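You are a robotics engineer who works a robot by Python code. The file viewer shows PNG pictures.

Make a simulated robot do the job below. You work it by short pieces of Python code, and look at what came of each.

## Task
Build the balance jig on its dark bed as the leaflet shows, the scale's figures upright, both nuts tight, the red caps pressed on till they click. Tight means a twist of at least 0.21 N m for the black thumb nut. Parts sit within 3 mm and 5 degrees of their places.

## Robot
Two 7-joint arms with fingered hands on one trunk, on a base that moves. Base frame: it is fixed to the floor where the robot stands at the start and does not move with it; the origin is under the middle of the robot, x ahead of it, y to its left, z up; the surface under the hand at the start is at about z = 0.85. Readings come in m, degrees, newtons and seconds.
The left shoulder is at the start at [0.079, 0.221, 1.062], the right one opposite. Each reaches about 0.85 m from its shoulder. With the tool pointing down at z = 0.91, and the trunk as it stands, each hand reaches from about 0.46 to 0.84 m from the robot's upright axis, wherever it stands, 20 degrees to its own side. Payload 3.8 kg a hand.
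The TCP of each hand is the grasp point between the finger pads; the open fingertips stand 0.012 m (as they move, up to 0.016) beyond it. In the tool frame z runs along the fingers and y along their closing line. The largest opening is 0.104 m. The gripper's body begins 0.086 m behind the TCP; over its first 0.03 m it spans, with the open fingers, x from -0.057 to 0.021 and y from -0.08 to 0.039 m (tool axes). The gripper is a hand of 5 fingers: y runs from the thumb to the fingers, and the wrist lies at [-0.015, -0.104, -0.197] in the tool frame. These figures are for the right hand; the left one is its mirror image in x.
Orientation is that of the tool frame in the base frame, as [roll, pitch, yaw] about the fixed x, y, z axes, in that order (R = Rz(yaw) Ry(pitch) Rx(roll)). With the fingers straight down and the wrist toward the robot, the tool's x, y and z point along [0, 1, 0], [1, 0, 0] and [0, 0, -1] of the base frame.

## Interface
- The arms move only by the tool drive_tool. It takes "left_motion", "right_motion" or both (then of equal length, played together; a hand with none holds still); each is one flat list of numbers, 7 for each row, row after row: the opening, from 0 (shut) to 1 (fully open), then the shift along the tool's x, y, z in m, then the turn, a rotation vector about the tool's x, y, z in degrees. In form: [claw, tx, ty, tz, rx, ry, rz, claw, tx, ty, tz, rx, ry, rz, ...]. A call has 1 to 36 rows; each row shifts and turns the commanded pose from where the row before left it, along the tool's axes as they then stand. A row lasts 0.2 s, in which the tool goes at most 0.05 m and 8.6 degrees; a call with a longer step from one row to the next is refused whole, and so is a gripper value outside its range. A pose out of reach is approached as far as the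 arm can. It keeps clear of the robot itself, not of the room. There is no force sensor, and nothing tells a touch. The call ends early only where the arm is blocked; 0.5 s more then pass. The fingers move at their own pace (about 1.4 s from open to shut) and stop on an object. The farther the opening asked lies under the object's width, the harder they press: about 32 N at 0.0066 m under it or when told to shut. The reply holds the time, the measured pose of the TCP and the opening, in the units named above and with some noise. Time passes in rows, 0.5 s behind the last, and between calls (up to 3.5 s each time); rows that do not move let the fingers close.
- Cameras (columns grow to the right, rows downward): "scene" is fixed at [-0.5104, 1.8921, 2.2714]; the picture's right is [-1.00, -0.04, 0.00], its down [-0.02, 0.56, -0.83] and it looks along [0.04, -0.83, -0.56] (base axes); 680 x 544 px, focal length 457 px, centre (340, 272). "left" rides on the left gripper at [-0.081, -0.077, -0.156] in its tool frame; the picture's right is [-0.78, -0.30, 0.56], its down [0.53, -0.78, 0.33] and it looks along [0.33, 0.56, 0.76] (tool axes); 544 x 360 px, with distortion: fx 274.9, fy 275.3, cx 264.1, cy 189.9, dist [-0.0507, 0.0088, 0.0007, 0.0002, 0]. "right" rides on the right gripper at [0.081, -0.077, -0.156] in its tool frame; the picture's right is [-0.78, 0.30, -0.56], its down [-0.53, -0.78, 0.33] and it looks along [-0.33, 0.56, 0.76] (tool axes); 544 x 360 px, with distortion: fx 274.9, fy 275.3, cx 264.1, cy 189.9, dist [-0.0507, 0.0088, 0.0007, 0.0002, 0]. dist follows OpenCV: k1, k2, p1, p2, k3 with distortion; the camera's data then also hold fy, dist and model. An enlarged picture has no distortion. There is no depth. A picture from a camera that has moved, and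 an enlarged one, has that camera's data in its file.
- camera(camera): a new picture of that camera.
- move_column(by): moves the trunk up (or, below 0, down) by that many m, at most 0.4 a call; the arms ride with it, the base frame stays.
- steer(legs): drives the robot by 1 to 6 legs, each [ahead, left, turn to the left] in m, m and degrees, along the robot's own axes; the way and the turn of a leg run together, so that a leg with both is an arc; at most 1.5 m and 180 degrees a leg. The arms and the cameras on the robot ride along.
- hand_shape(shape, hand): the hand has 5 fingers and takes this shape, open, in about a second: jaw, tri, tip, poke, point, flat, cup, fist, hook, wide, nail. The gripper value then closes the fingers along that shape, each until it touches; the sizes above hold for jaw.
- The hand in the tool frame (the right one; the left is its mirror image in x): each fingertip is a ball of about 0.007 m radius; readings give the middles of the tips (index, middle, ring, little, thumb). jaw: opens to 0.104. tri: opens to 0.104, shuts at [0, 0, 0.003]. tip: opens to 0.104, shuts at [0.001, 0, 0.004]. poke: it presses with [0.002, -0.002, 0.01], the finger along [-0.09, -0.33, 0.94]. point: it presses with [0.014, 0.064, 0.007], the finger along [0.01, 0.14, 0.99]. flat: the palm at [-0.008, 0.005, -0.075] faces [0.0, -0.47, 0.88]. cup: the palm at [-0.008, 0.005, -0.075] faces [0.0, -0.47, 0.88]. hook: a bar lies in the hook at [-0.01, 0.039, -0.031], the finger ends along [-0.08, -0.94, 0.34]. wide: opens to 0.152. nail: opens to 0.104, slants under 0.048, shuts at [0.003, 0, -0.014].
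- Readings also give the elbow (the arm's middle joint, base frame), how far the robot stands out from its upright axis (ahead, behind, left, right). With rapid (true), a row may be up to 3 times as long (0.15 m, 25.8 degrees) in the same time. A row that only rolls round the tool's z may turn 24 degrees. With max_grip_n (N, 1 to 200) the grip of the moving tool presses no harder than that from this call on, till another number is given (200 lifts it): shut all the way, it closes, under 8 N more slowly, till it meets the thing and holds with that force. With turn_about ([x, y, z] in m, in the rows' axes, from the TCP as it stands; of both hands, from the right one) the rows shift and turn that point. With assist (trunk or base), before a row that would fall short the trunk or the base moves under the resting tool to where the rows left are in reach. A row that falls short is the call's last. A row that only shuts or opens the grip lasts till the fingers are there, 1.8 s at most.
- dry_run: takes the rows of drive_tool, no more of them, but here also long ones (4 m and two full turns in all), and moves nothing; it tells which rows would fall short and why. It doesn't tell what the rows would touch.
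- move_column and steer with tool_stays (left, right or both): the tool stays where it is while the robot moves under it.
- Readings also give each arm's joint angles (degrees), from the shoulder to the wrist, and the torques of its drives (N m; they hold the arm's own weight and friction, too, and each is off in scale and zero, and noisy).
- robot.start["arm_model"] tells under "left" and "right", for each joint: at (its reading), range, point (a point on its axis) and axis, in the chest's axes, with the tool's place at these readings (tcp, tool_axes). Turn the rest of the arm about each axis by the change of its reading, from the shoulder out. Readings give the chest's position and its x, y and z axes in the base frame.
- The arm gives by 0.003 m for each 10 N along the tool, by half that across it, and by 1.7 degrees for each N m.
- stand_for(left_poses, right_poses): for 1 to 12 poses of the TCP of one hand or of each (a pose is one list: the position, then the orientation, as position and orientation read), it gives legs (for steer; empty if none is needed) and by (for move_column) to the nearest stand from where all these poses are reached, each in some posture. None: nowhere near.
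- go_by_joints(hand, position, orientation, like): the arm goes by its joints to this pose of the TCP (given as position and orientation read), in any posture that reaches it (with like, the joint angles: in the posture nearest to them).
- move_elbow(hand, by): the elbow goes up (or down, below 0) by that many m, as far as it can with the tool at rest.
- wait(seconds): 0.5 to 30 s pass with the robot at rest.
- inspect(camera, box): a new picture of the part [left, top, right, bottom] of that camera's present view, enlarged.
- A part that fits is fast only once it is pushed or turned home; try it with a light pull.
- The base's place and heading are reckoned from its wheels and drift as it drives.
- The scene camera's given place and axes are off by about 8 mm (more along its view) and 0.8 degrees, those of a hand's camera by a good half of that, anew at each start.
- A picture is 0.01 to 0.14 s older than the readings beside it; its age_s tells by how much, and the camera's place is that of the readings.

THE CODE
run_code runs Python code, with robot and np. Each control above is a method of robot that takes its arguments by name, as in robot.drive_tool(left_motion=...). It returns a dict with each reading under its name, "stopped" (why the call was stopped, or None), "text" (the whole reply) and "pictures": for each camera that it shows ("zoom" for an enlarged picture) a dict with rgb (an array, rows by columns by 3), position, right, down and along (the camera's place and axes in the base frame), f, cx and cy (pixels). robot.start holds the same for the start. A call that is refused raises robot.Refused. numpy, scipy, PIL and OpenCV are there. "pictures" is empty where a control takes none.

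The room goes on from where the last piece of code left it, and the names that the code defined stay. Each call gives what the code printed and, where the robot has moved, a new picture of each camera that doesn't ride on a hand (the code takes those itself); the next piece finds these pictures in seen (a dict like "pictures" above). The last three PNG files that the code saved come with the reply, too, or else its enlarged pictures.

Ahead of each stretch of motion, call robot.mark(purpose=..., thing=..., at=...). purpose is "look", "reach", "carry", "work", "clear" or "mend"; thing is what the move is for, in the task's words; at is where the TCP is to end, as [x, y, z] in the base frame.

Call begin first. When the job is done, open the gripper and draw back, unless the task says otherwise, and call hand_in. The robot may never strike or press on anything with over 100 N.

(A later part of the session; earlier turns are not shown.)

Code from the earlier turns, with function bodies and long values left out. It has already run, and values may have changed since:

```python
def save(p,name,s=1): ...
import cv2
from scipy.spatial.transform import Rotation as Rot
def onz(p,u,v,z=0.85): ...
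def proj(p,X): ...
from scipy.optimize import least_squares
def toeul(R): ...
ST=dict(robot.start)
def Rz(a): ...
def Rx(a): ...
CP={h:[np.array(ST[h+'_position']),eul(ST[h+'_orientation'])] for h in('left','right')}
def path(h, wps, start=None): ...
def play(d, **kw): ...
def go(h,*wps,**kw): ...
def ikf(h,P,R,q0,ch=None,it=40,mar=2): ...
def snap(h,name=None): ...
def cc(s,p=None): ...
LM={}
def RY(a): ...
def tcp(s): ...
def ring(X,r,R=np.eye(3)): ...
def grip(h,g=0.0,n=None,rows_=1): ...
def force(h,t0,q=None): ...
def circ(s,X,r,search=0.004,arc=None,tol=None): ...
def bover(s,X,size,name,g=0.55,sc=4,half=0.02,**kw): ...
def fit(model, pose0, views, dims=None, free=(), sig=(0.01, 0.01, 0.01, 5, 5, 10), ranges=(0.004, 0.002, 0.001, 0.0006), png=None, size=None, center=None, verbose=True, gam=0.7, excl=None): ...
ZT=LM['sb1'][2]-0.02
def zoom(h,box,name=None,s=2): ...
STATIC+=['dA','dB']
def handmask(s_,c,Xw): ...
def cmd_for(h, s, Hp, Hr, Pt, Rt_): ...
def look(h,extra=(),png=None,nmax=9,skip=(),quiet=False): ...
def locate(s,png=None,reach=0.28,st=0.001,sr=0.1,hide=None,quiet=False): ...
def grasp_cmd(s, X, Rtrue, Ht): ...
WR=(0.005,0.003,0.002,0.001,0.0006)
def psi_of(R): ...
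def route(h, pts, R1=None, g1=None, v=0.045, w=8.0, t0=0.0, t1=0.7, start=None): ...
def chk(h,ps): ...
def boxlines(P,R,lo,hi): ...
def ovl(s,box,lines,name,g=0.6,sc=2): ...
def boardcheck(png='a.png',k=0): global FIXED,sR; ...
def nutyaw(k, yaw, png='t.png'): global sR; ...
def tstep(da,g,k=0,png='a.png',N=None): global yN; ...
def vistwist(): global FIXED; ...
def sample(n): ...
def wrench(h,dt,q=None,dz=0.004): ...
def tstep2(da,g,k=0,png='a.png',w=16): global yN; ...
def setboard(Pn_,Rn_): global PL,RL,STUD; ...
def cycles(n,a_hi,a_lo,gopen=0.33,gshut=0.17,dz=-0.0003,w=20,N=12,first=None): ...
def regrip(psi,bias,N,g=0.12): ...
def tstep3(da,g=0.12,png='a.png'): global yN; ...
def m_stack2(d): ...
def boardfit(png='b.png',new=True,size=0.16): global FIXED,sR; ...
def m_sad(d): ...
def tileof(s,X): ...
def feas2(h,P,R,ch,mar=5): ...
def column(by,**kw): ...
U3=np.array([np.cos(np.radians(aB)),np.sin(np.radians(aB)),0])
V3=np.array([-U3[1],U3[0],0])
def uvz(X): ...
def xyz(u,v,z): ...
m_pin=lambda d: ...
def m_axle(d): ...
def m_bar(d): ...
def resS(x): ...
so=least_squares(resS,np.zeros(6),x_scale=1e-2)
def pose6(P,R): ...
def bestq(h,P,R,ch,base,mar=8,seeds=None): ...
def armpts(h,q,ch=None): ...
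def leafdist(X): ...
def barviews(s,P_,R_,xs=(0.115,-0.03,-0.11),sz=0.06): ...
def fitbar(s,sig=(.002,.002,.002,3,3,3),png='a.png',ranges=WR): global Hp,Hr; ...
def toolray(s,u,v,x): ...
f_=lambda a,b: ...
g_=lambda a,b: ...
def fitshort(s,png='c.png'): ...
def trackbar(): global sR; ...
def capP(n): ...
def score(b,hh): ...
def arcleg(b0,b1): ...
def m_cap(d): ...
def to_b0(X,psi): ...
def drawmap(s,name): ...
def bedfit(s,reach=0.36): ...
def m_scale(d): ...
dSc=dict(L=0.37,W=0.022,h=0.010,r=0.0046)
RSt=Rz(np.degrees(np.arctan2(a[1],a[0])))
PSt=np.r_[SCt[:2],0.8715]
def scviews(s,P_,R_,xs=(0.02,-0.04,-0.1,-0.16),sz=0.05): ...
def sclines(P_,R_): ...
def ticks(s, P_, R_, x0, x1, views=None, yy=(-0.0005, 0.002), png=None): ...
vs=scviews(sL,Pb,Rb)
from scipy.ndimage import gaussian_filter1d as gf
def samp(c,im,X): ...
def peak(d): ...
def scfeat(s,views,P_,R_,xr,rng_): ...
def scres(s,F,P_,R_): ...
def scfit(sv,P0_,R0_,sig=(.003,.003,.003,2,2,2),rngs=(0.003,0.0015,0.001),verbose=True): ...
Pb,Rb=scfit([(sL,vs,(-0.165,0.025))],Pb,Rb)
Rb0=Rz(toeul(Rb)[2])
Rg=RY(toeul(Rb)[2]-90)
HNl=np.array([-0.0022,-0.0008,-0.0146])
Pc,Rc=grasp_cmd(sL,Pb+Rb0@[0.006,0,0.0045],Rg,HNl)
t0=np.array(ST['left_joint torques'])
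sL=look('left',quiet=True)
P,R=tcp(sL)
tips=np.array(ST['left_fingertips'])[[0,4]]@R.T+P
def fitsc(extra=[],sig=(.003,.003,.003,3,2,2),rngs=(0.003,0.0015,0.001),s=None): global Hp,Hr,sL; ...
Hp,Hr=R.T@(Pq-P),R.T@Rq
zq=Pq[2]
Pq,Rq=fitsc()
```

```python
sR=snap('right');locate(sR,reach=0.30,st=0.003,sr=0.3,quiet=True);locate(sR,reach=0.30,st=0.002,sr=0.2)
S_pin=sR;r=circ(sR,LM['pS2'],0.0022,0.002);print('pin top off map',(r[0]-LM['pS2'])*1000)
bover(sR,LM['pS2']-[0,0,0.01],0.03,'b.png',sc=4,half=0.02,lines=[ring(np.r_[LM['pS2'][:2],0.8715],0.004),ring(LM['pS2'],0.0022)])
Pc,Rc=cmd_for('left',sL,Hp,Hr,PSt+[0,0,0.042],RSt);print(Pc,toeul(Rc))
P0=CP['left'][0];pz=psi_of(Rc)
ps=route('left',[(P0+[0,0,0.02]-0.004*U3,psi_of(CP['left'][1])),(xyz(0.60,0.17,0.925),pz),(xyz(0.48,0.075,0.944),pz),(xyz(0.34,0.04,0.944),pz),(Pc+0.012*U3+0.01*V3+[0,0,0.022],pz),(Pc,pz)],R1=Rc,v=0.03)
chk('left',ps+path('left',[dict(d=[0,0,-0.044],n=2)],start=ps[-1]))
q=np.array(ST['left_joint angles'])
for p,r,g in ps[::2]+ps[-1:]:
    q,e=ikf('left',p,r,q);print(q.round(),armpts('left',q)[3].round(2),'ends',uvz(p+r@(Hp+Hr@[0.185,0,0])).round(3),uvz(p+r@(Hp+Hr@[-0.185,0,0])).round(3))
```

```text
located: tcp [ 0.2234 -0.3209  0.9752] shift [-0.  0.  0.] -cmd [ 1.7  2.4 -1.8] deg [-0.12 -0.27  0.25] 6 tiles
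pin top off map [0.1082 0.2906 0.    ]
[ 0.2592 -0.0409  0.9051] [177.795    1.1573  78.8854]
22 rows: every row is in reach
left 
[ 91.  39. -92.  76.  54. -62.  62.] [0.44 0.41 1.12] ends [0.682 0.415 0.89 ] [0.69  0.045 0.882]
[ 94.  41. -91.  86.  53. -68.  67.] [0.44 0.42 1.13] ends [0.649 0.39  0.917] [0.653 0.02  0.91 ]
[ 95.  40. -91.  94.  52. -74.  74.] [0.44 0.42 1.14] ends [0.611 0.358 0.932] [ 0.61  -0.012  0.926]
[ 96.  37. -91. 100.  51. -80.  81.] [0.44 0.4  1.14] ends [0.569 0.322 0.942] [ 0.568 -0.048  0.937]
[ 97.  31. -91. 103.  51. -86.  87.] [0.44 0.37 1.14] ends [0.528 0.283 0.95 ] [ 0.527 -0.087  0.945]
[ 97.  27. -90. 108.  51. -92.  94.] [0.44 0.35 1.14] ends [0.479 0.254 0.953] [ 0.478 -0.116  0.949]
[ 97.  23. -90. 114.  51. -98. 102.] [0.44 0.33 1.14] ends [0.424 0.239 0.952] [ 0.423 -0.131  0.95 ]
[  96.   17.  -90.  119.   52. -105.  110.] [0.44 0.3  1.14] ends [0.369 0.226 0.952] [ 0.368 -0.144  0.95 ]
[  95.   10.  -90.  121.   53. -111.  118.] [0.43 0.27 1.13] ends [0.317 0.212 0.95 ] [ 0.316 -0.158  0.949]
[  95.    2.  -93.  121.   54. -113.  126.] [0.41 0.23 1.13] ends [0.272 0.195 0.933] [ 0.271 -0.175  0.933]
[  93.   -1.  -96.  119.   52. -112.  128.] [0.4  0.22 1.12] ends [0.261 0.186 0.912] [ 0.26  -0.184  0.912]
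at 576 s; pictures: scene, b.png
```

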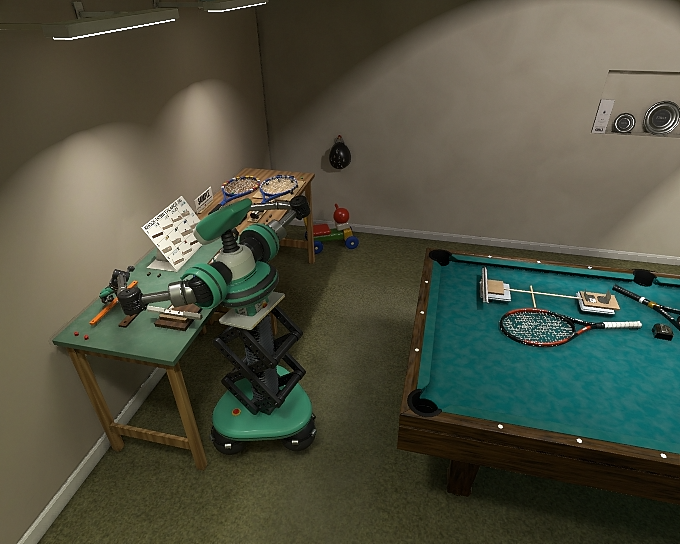

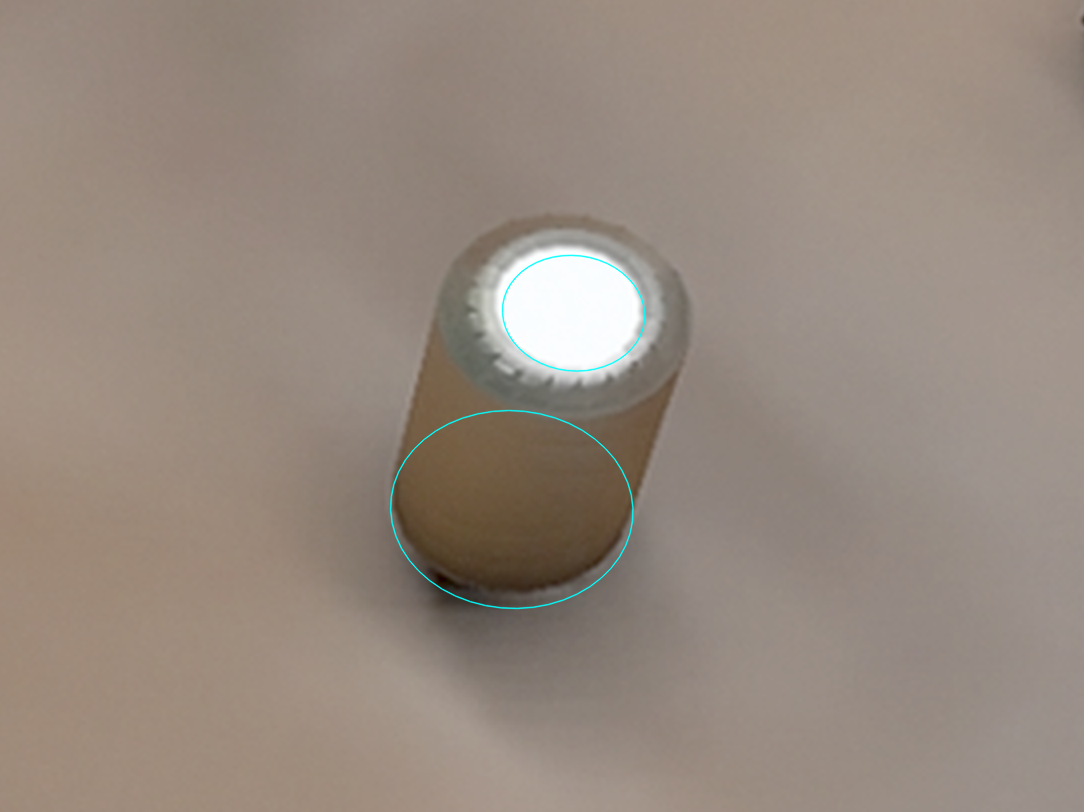

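```python
Pc=Pc+[0,0.003,0]
ps=route('left',[(P0+[0,0,0.02]-0.004*U3,psi_of(CP['left'][1])),(xyz(0.60,0.17,0.925),pz),(xyz(0.48,0.075,0.944),pz),(xyz(0.34,0.04,0.944),pz),(Pc+0.010*U3+0.01*V3+[0,0,0.024],pz),(Pc,pz)],R1=Rc,v=0.03)
play({'left':ps[:10]})
Pq,Rq=fitsc(sig=(.003,.003,.003,3,3,2),rngs=(0.005,0.003,0.0015,0.001))
```

```text
left t 578.3 P [ 0.5151 -0.0083  0.944 ] o [178.9, 0.2, 79.0] err mm [ 2.5 -0.9  0.9] deg [ 0.3 -0.1  0.1] w 0.0001 q [98.0, 28.0, -90.0, 105.0, 51.0, -89.0, 90.0]
   left {'t': (4, -0.01, 0.07), 'n': (5, 0.04, 0.06), 'b': (4, -0.02, 0.03)}
in hand [-6.8  1.  -3.6] [159.45  -1.58   0.92] world [ 0.5159 -0.0166  0.9497] [-21.77   1.83  77.95] tips on scale [[2.7, -7.0, 8.8], [4.5, 4.1, 13.5]]
at 578 s; pictures: scene, a.png
```

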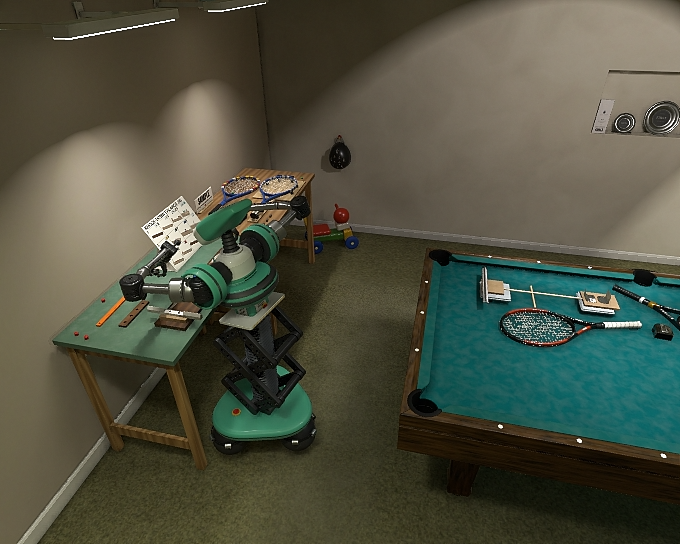

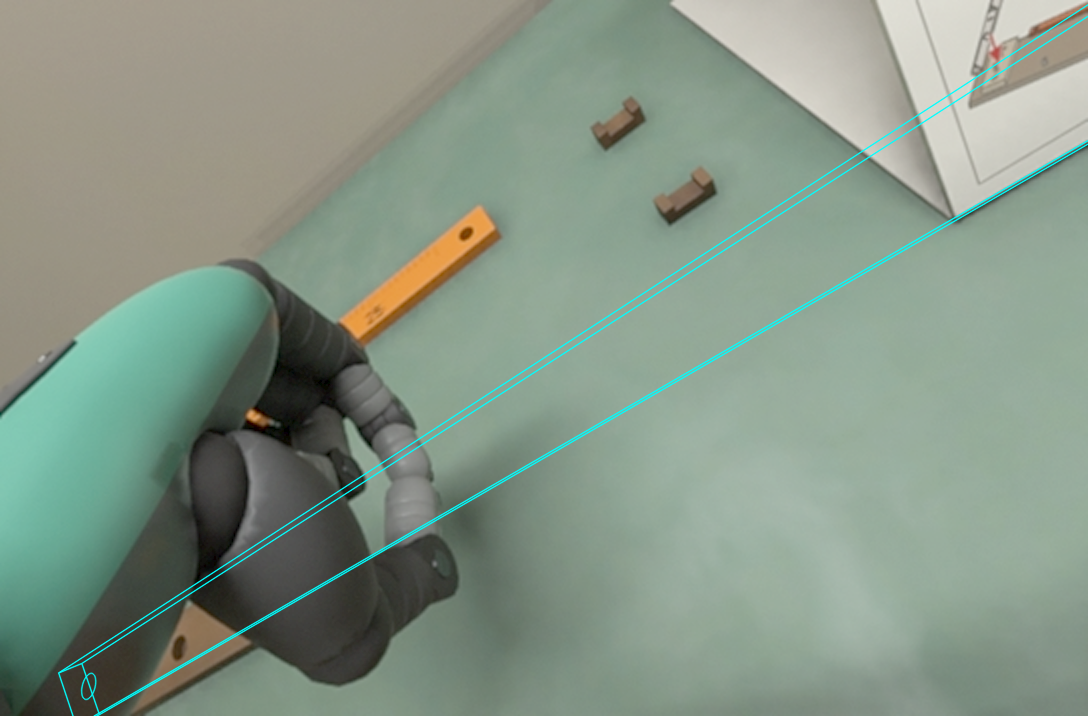

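```python
sL=look('left',skip=('sc1','sc2'),quiet=True);save(sL['p'],'b.png',2)
sS=snap('scene');sS['d']=so.x.copy()
t=zoom('scene',[70,255,170,335],'c.png',1.6)
c=cc(sL,zoom('left',[130,20,544,330]));X=onz(c,466/2,234/2,ZT+0.01);print(uvz(X),uvz(LM['sc2']))
```

```text
[0.6773 0.0516 0.8597] [0.6971 0.0645 0.8596]
at 578 s; pictures: b.png, c.png
```

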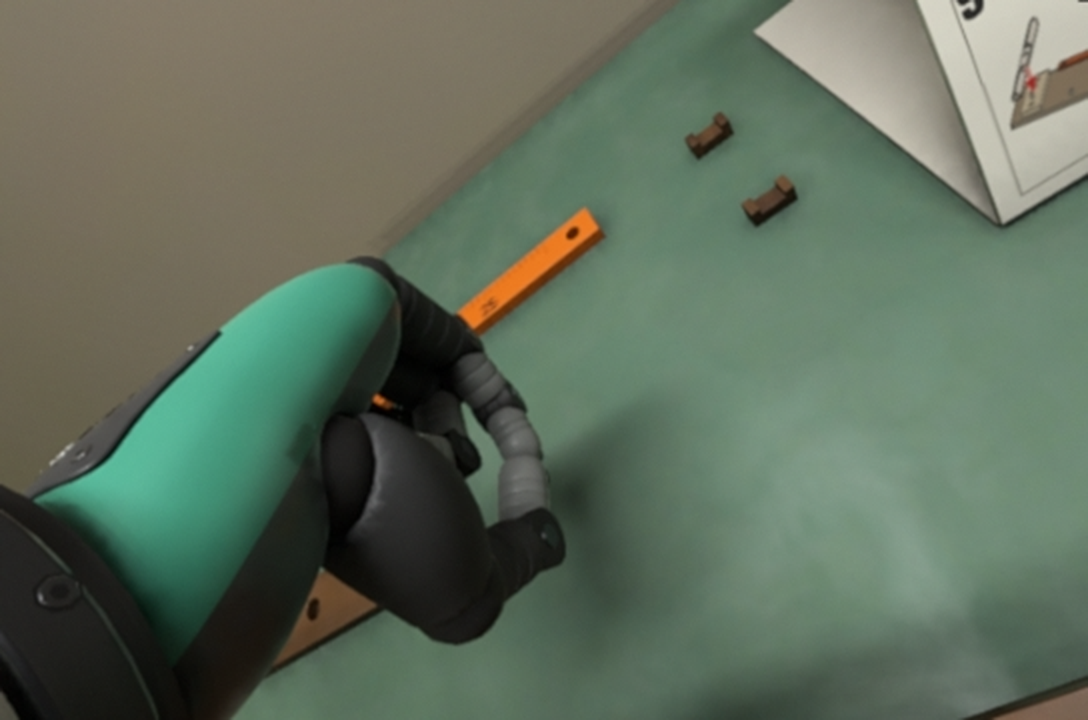

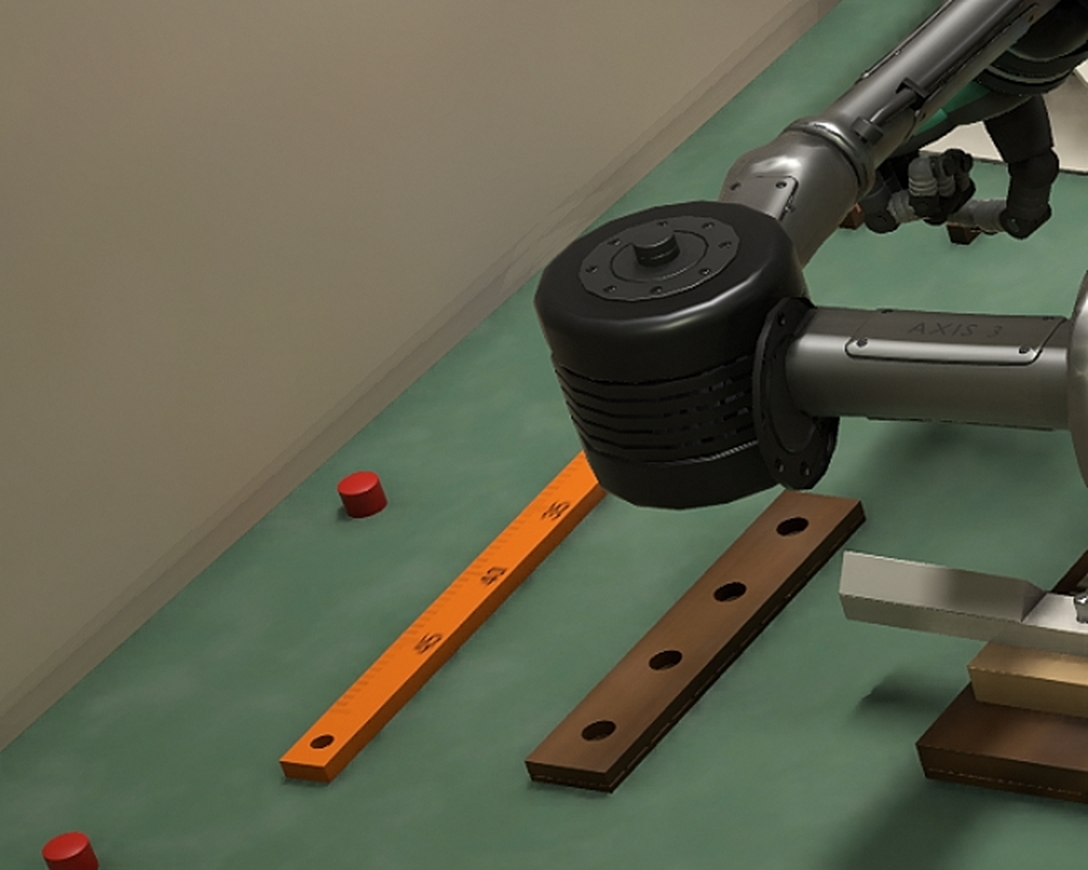

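```python
cS=cc(sS,t);X1=onz(cS,(321+.5)/1.6-.5,(741+.5)/1.6-.5,ZT+0.01);Xc2=onz(cS,(361+.5)/1.6-.5,(484+.5)/1.6-.5,ZT+0.014);print(uvz(X1),(Xc2-LM['c2'])*1000)
X1=X1-(Xc2-LM['c2'])*[1,1,0];X2=X+[0,0.003,0]
a=X1-X2;print(np.linalg.norm(a));Rb=Rz(np.degrees(np.arctan2(a[1],a[0])));Pb=np.r_[(X2+Rb@[0.17,0,0])[:2],ZT];print(uvz(Pb),toeul(Rb))
for n in('sc1','sc2'): STATIC.remove(n)
Rg=RY(toeul(Rb)[2]-90)
Pc=Pb+Rb@[0.0045,0,0.007+0.024]-Rg@HNl+[-0.001,-0.005,0]
robot.mark(purpose='mend',thing='orange scale',at=list(Pc-[0,0,0.024]))
ps=route('left',[(Pc-0.05*U3-0.035*V3+[0,0,0.045],psi_of(Rg)),(Pc,psi_of(Rg))],R1=Rg,g1=0.31,t0=0,t1=0.4)
if chk('left',ps):
    play({'left':ps},max_grip_n=5)
    sL=look('left');P,R=tcp(sL)
    Pb,Rb,_=fit(m_scale,(Pb,Rb),scviews(sL,Pb,Rb),dSc,sig=(.004,.004,.0003,.1,.1,2),ranges=(0.007,)+WR,excl=handmask)
    x_,d_=ticks(sL,Pb,Rb,-0.16,0.025,scviews(sL,Pb,Rb),yy=(-0.004,-0.0025));print((x_*1000).round(1))
    ovl(sL,[130,20,544,330],sclines(Pb,Rb),'a.png')
```

```text
[0.6668 0.3961 0.8597] [-1.1528  0.3528 -0.1492]
0.34148352744631516
[0.6724 0.2245 0.8497] [ 0.      0.     80.9256]
6 rows: every row is in reach
left 
left t 580.2 P [0.7029 0.1006 0.8678] o [179.9, 0.2, 81.0] err mm [-0.1  1.6  1.7] deg [-0.2 -0.1  0.1] w 0.0311 q [91.0, 40.0, -93.0, 80.0, 52.0, -63.0, 67.0]
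snap 317 left used {'c2': 0.07} not [] 
   tcp [0.702  0.1055 0.8688] -cmd mm [-1.   6.5  2.7] deg [-0.07 -0.14  0.22] -rd [-0.9  4.9  1. ]
fit P [0.7009 0.0988 0.8494] rpy [-0.12 -0.04 81.74] moved mm [-1.3  1.3 -0.3] deg [ 0.  -0.1  0.8] sd [0.06 0.12 0.12] [0.05 0.06 0.03] {}
[-150.2  -99.6  -48.9    1.9]
at 580 s; pictures: scene, a.png
```

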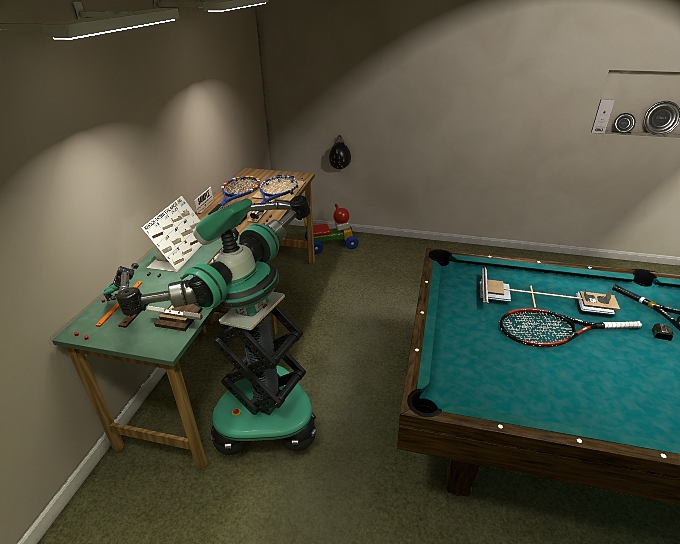

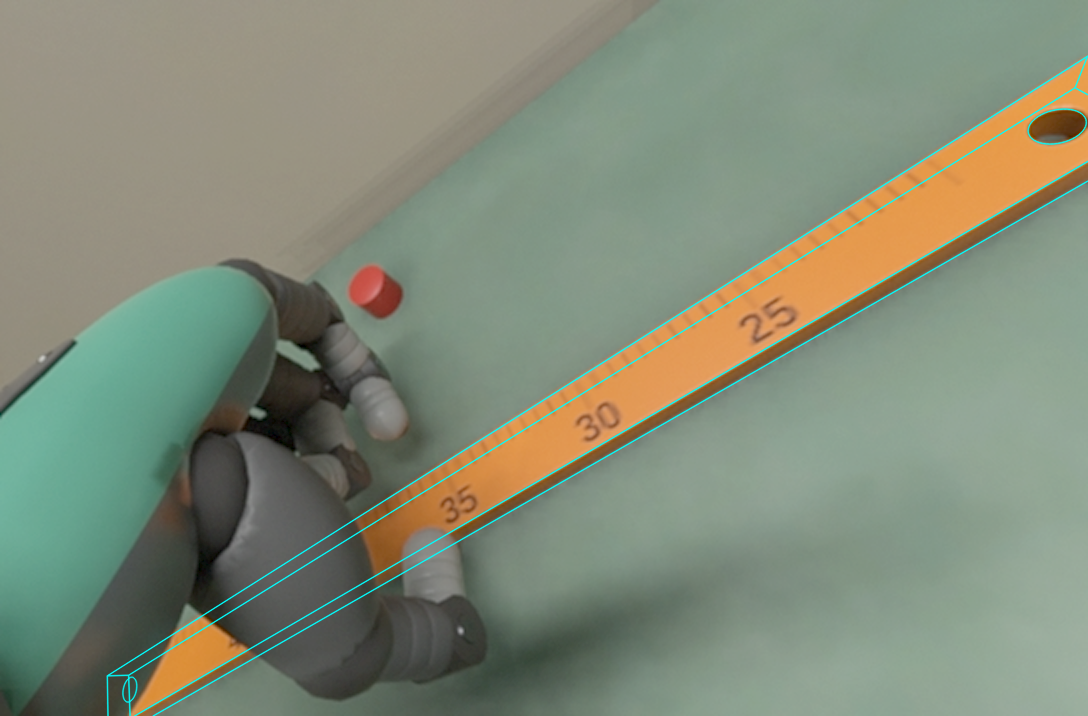

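```python
Pb,Rb=scfit([(sL,scviews(sL,Pb,Rb),(-0.165,0.025))],Pb+Rb@[0.001,0,0.001],Rb)
Rb0=Rz(toeul(Rb)[2]);Rg=RY(toeul(Rb)[2]-90)@Rx(-2)
Pc,Rc=grasp_cmd(sL,Pb+Rb0@[0.0052,0,0.0042],Rg,HNl);print((Pc-CP['left'][0])*1000)
go('left',dict(P=Pc,R=Rc,n=3))
sL=look('left',quiet=True);P,R=tcp(sL);Hp,Hr=R.T@(Pb-P),R.T@Rb
Pq,Rq=fitsc(s=sL,rngs=(0.004,0.002,0.001))
bover(sL,Pq+[0,0,0.008],0.05,'b.png',sc=3,half=0.04);
```

```text
left {'t': (36, 0.01, 0.07), 'f': (39, 0.13, 0.13), 'n': (35, -0.01, 0.02), 'b': (35, -0.13, 0.13)}
[  0.4486   1.4224 -27.4278]
left t 581.2 P [0.7035 0.0991 0.8434] o [178.1, -0.2, 81.4] err mm [ 0.1 -1.3  4.7] deg [ 0.1 -0.1 -0.2] w 0.0315 q [88.0, 39.0, -93.0, 79.0, 47.0, -61.0, 70.0]
   left {'t': (31, 0.03, 0.08), 'f': (34, 0.12, 0.12), 'n': (32, 0.02, 0.02), 'b': (32, -0.16, 0.16)}
in hand [-5.2 -1.7 -7.1] [-178.22   -0.15   -0.23] world [0.7007 0.1    0.8511] [-0.11 -0.13 81.72] tips on scale [[3.0, -24.2, 8.0], [2.8, 22.3, 7.1]]
at 581 s; pictures: scene, a.png, b.png
```

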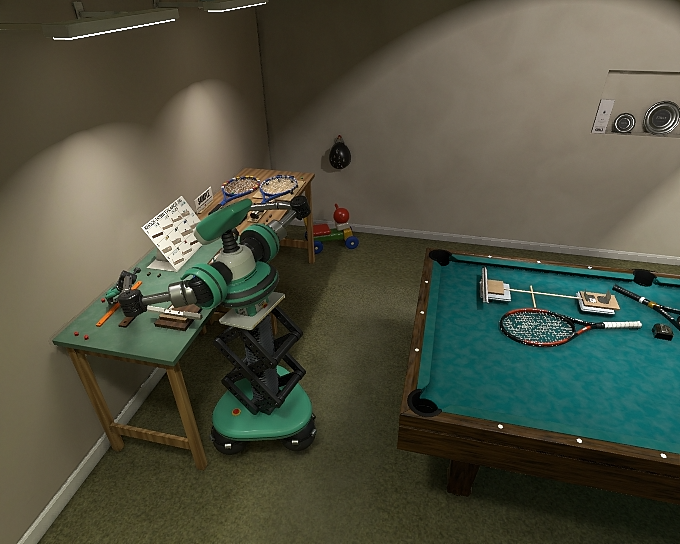

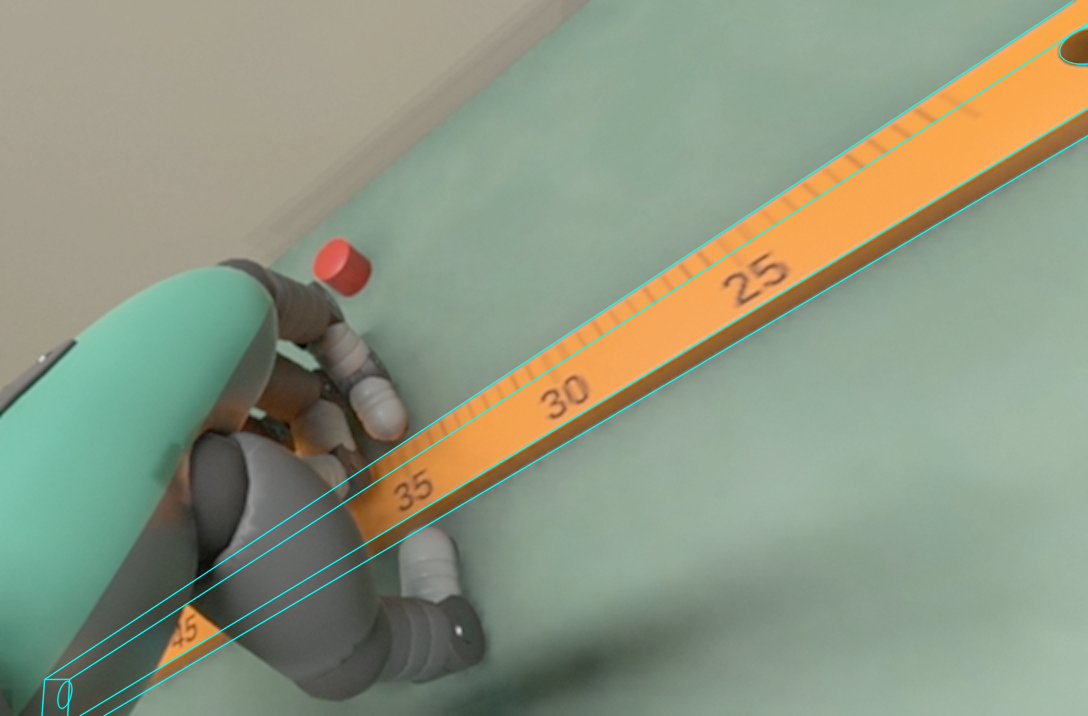

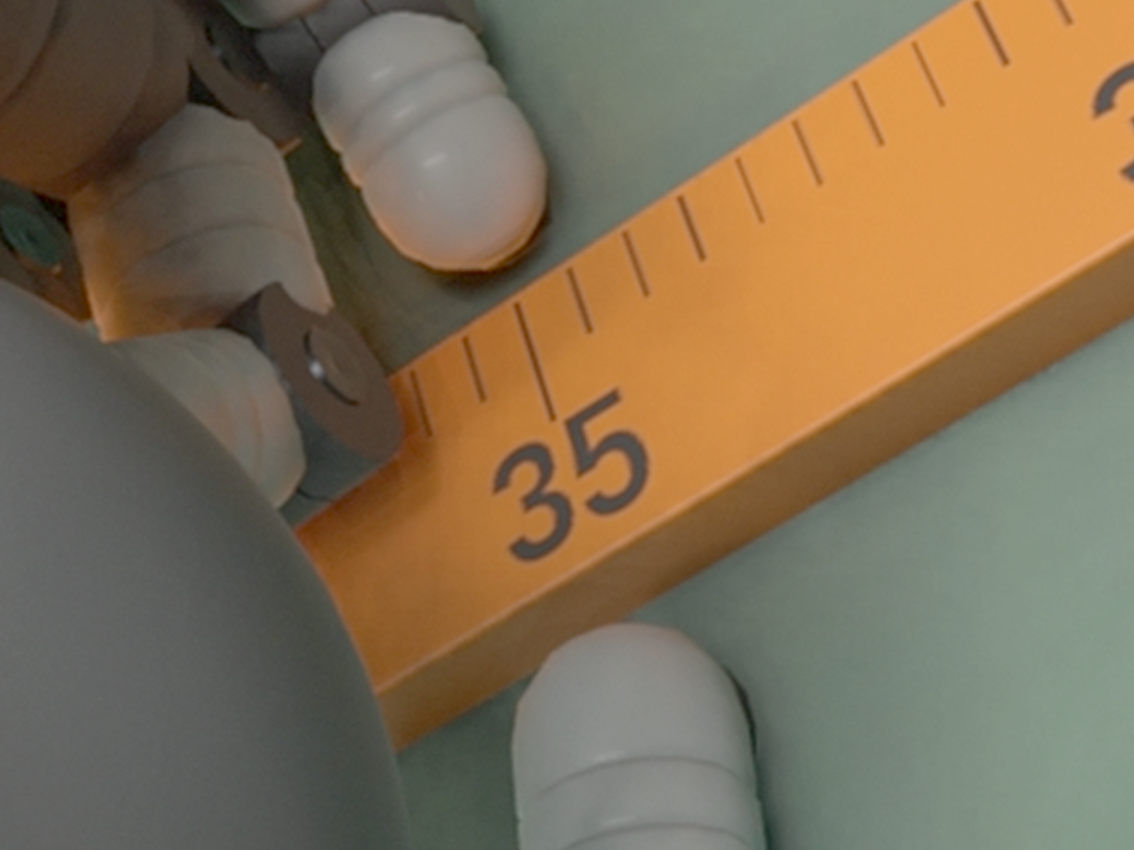

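```python
go('left',dict(d=0.0015*V3,g=0.0,jump=True,n=1),dict(n=1),max_grip_n=5)
Pq,Rq=fitsc();zq=Pq[2];print(ST['left_fingertips'])
robot.mark(purpose='carry',thing='orange scale',at=[PSt[0],PSt[1]+0.008,0.864])
go('left',dict(d=[0,0,0.015],n=3,ease=False))
Pq,Rq=fitsc();print('lifted',Pq[2]-zq,ST['left_fingertips'])
bover(sL,Pq+[0,0,0.008],0.05,'b.png',sc=3,half=0.04);
```

```text
left t 582.1 P [0.7033 0.1011 0.8432] o [178.1, -0.1, 81.4] err mm [-0.4 -0.8  4.5] deg [ 0.  -0.1 -0.2] w 0.0189 q [88.0, 39.0, -93.0, 80.0, 47.0, -61.0, 70.0]
   left {'t': (31, 0.02, 0.09), 'f': (33, 0.13, 0.13), 'n': (32, 0.02, 0.02), 'b': (31, -0.16, 0.16)}
in hand [-6.3 -2.3 -7.4] [-178.12   -0.13   -0.16] world [0.6991 0.1001 0.8511] [-0.03 -0.08 81.74] tips on scale [[2.7, -16.9, 6.8], [4.4, 17.9, 7.1]]
[[-0.0035, 0.0148, -0.0137], [0.0079, -0.0033, -0.0476], [0.0253, -0.0064, -0.0552], [0.0359, -0.009, -0.062], [-0.0019, -0.02, -0.0151]]
left t 583.2 P [0.7042 0.1024 0.8555] o [178.2, -0.2, 81.5] err mm [0.5 0.5 1.8] deg [ 0.2  0.  -0.1] w 0.0165 q [89.0, 40.0, -93.0, 80.0, 48.0, -62.0, 69.0]
   left {'t': (31, -0.03, 0.09), 'f': (33, -0.11, 0.12), 'n': (31, -0.02, 0.02), 'b': (31, 0.18, 0.18)}
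in hand [-6.5 -2.  -7.1] [-176.68    0.29   -0.11] world [0.7007 0.1016 0.8623] [ 1.47 -0.59 81.74] tips on scale [[3.2, -16.6, 6.8], [3.8, 16.2, 6.7]]
lifted 0.011218626187348146 [[-0.0033, 0.0149, -0.0129], [0.0075, -0.0043, -0.0556], [0.0251, -0.0072, -0.0626], [0.036, -0.0071, -0.0684], [-0.0028, -0.0178, -0.0147]]
at 583 s; pictures: scene, a.png, b.png
```

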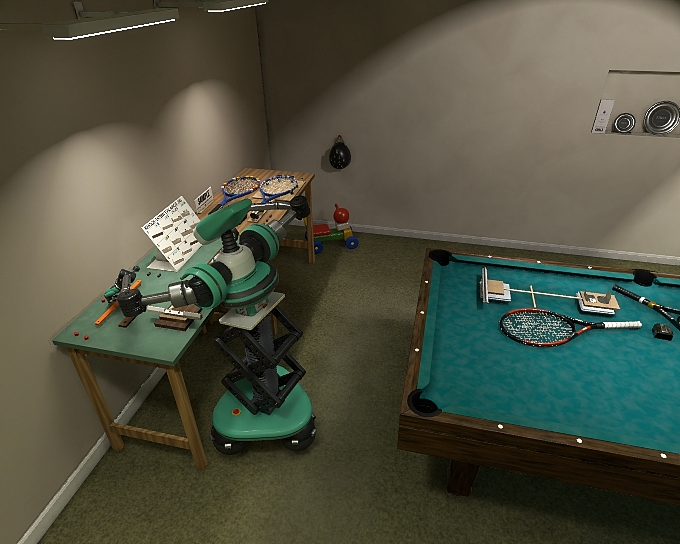

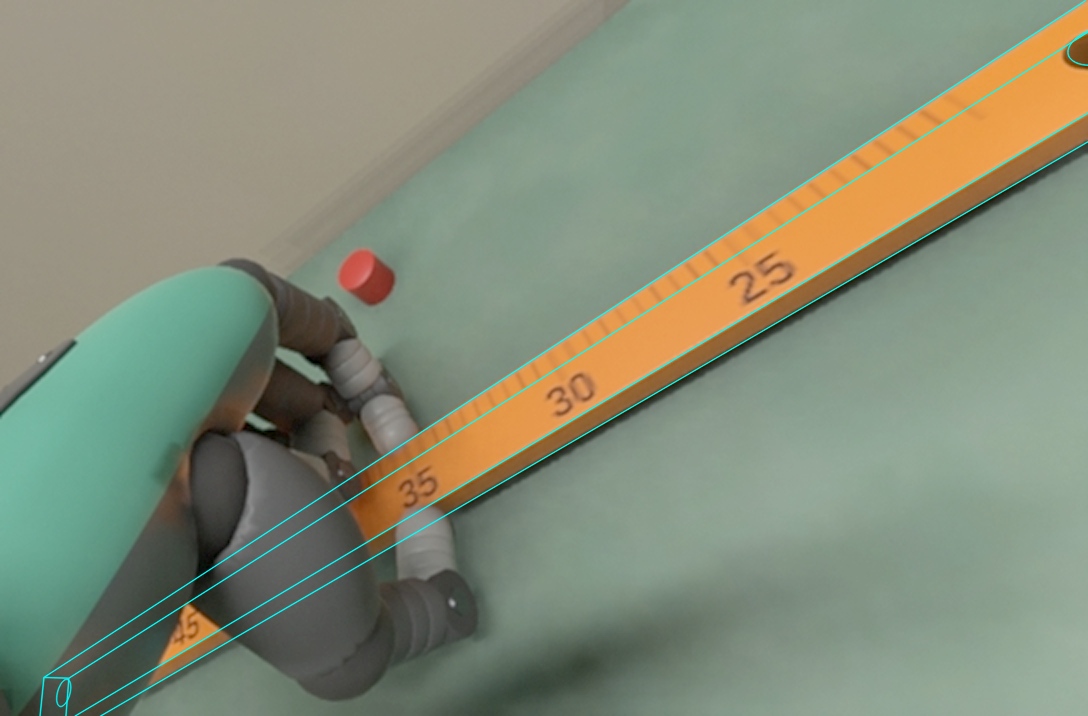

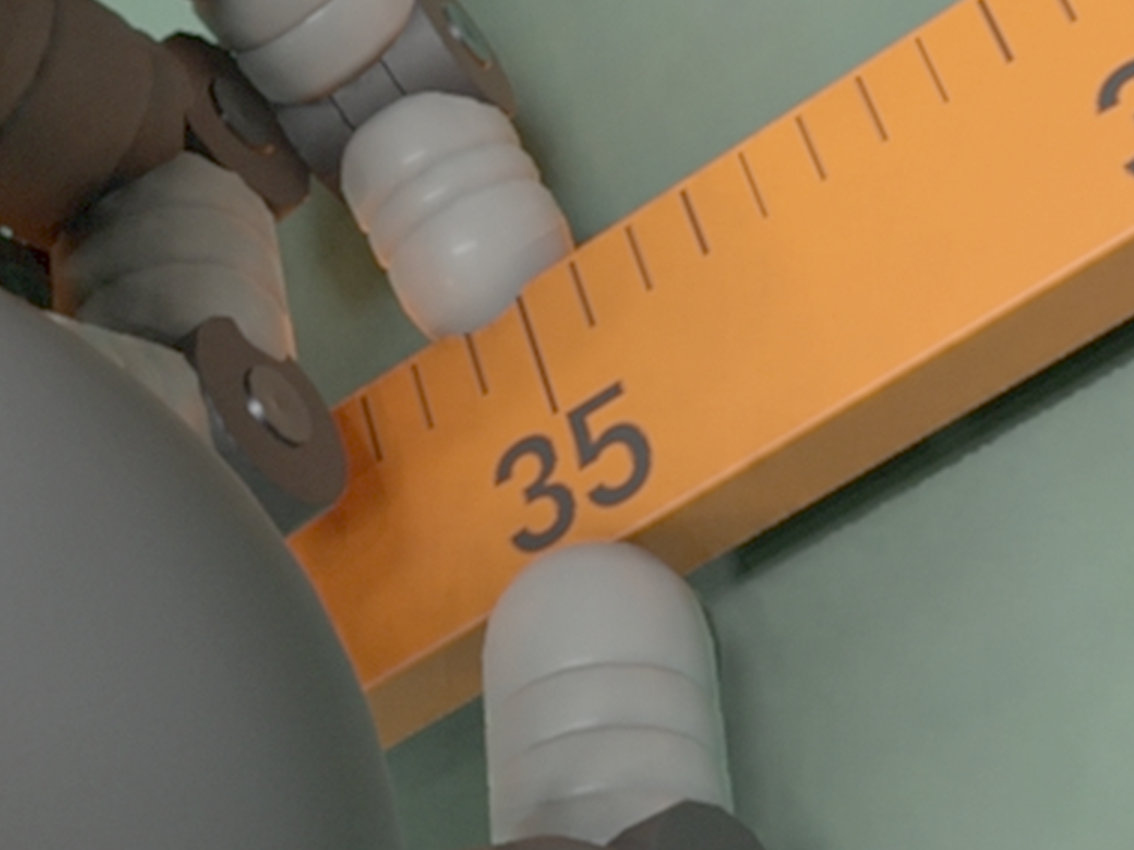

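```python
go('left',dict(d=-0.065*U3-0.04*V3+[0,0,0.010],n=7))
Pq,Rq=fitsc();print('height',Pq[2]-zq,ST['left_fingertips'])
bover(sL,Pq+[0,0,0.008],0.05,'b.png',sc=3,half=0.04);
```

```text
left t 585.0 P [0.6321 0.075  0.8648] o [178.1, -0.2, 81.5] err mm [-0.4  0.5  1.1] deg [ 0.1 -0.1 -0.1] w 0.0162 q [90.0, 40.0, -94.0, 95.0, 44.0, -72.0, 80.0]
   left {'t': (1, -0.0, 0.0), 'n': (6, 0.08, 0.11), 'b': (31, 0.0, 0.01)}
in hand [-7.3 -1.6 -7.2] [178.86   0.75   0.82] world [0.6281 0.0726 0.8724] [-3.07 -1.15 80.84] tips on scale [[4.3, -16.5, 5.3], [4.4, 16.1, 7.7]]
height 0.021306938067771397 [[-0.0033, 0.0149, -0.0129], [0.0082, -0.0029, -0.0569], [0.0253, -0.006, -0.0624], [0.0373, -0.006, -0.0687], [-0.0028, -0.0178, -0.0147]]
at 585 s; pictures: scene, a.png, b.png
```

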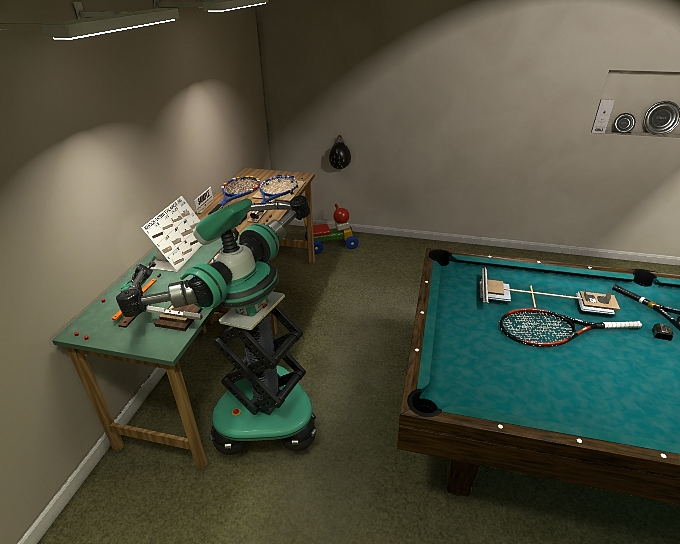

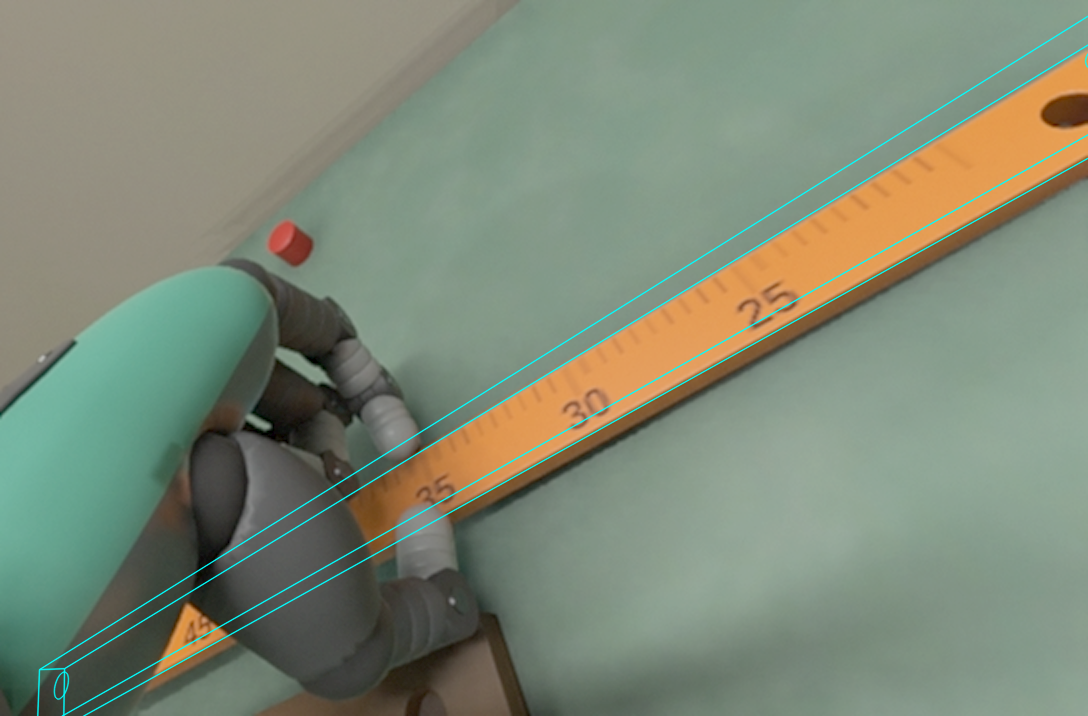

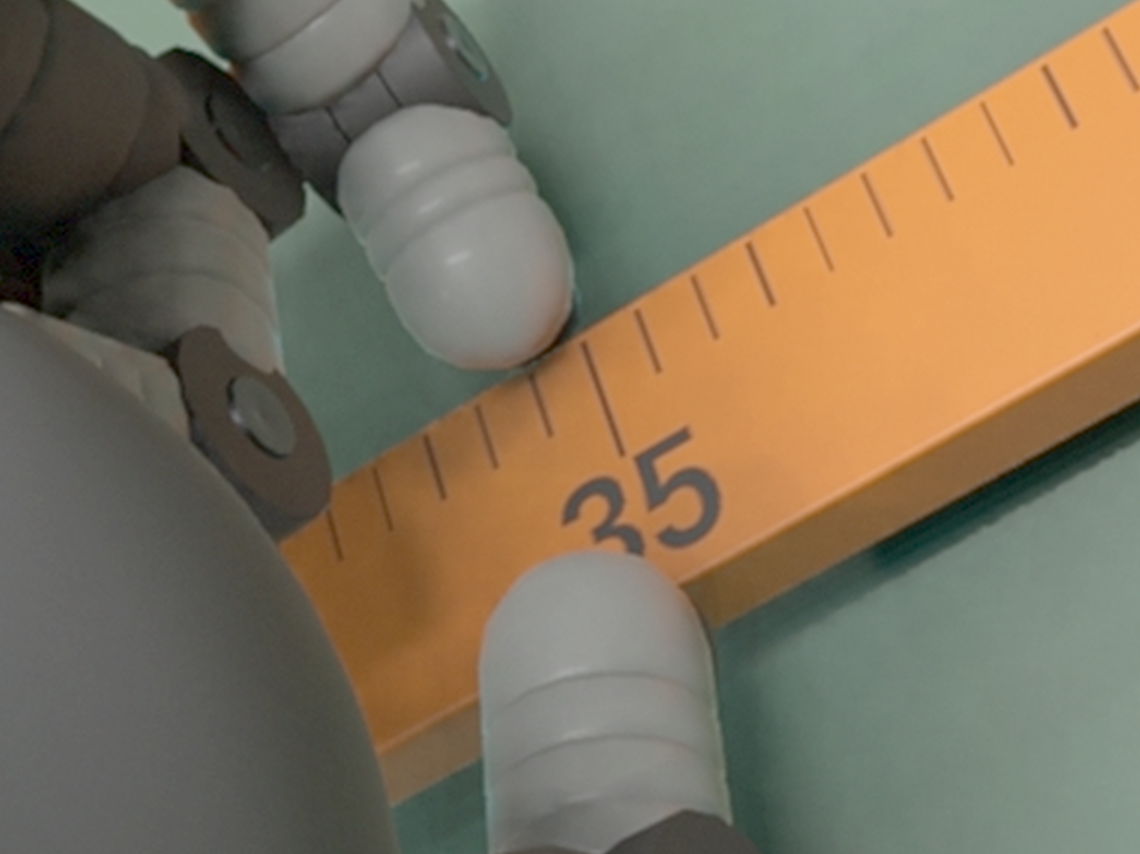

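```python
s=snap('left');print(s['p'].get('age_s'),ST['time'],ST['left_width']);save(s['p'],'b.png',2)
P,R=tcp(sL);P_,R_=P+R@np.array([-0.0065,-0.002,-0.0071]),R@Rot.from_euler('xyz',[-176.7,0.3,-0.1],degrees=True).as_matrix()
s['d']=sL['d'].copy()
for dz in (0.008,):
    Pa,Ra,_=fit(m_scale,(P_-[0,0,dz],R_),scviews(s,P_-[0,0,dz],R_),dSc,sig=(.002,.002,.006,4,4,2),ranges=(0.008,)+WR,excl=handmask)
    Pa,Ra=scfit([(s,scviews(s,Pa,Ra),(-0.165,0.01))],Pa,Ra,sig=(.003,.003,.005,5,3,2))
    tips=np.array(ST['left_fingertips'])[[0,4]]@R.T+P;print(Pa,Pa[2]-zq,toeul(Ra),(((tips-Pa)@Ra)*1000).round(1))
ovl(s,[130,20,544,330],sclines(Pa,Ra),'a.png')
zoom('scene',[90,265,170,329],'c.png',1.6);
```

```text
0.096 585.0 0.0162
fit P [0.6296 0.0728 0.8606] rpy [-1.32 -3.55 82.01] moved mm [ 1.8 -0.7 -3.6] deg [ 2.5 -3.   0.2] sd [0.14 0.18 0.23] [0.14 0.12 0.07] {}
   left {'t': (33, -0.01, 0.07), 'f': (36, -0.09, 0.09), 'n': (32, -0.01, 0.01), 'b': (33, 0.21, 0.21)}
[0.6283 0.0739 0.863 ] 0.011960200586692449 [ 0.3286 -3.361  81.8989] [[  3.5 -16.1  15.5]
 [  4.2  16.6  16. ]]
at 585 s; pictures: b.png, a.png, c.png
```

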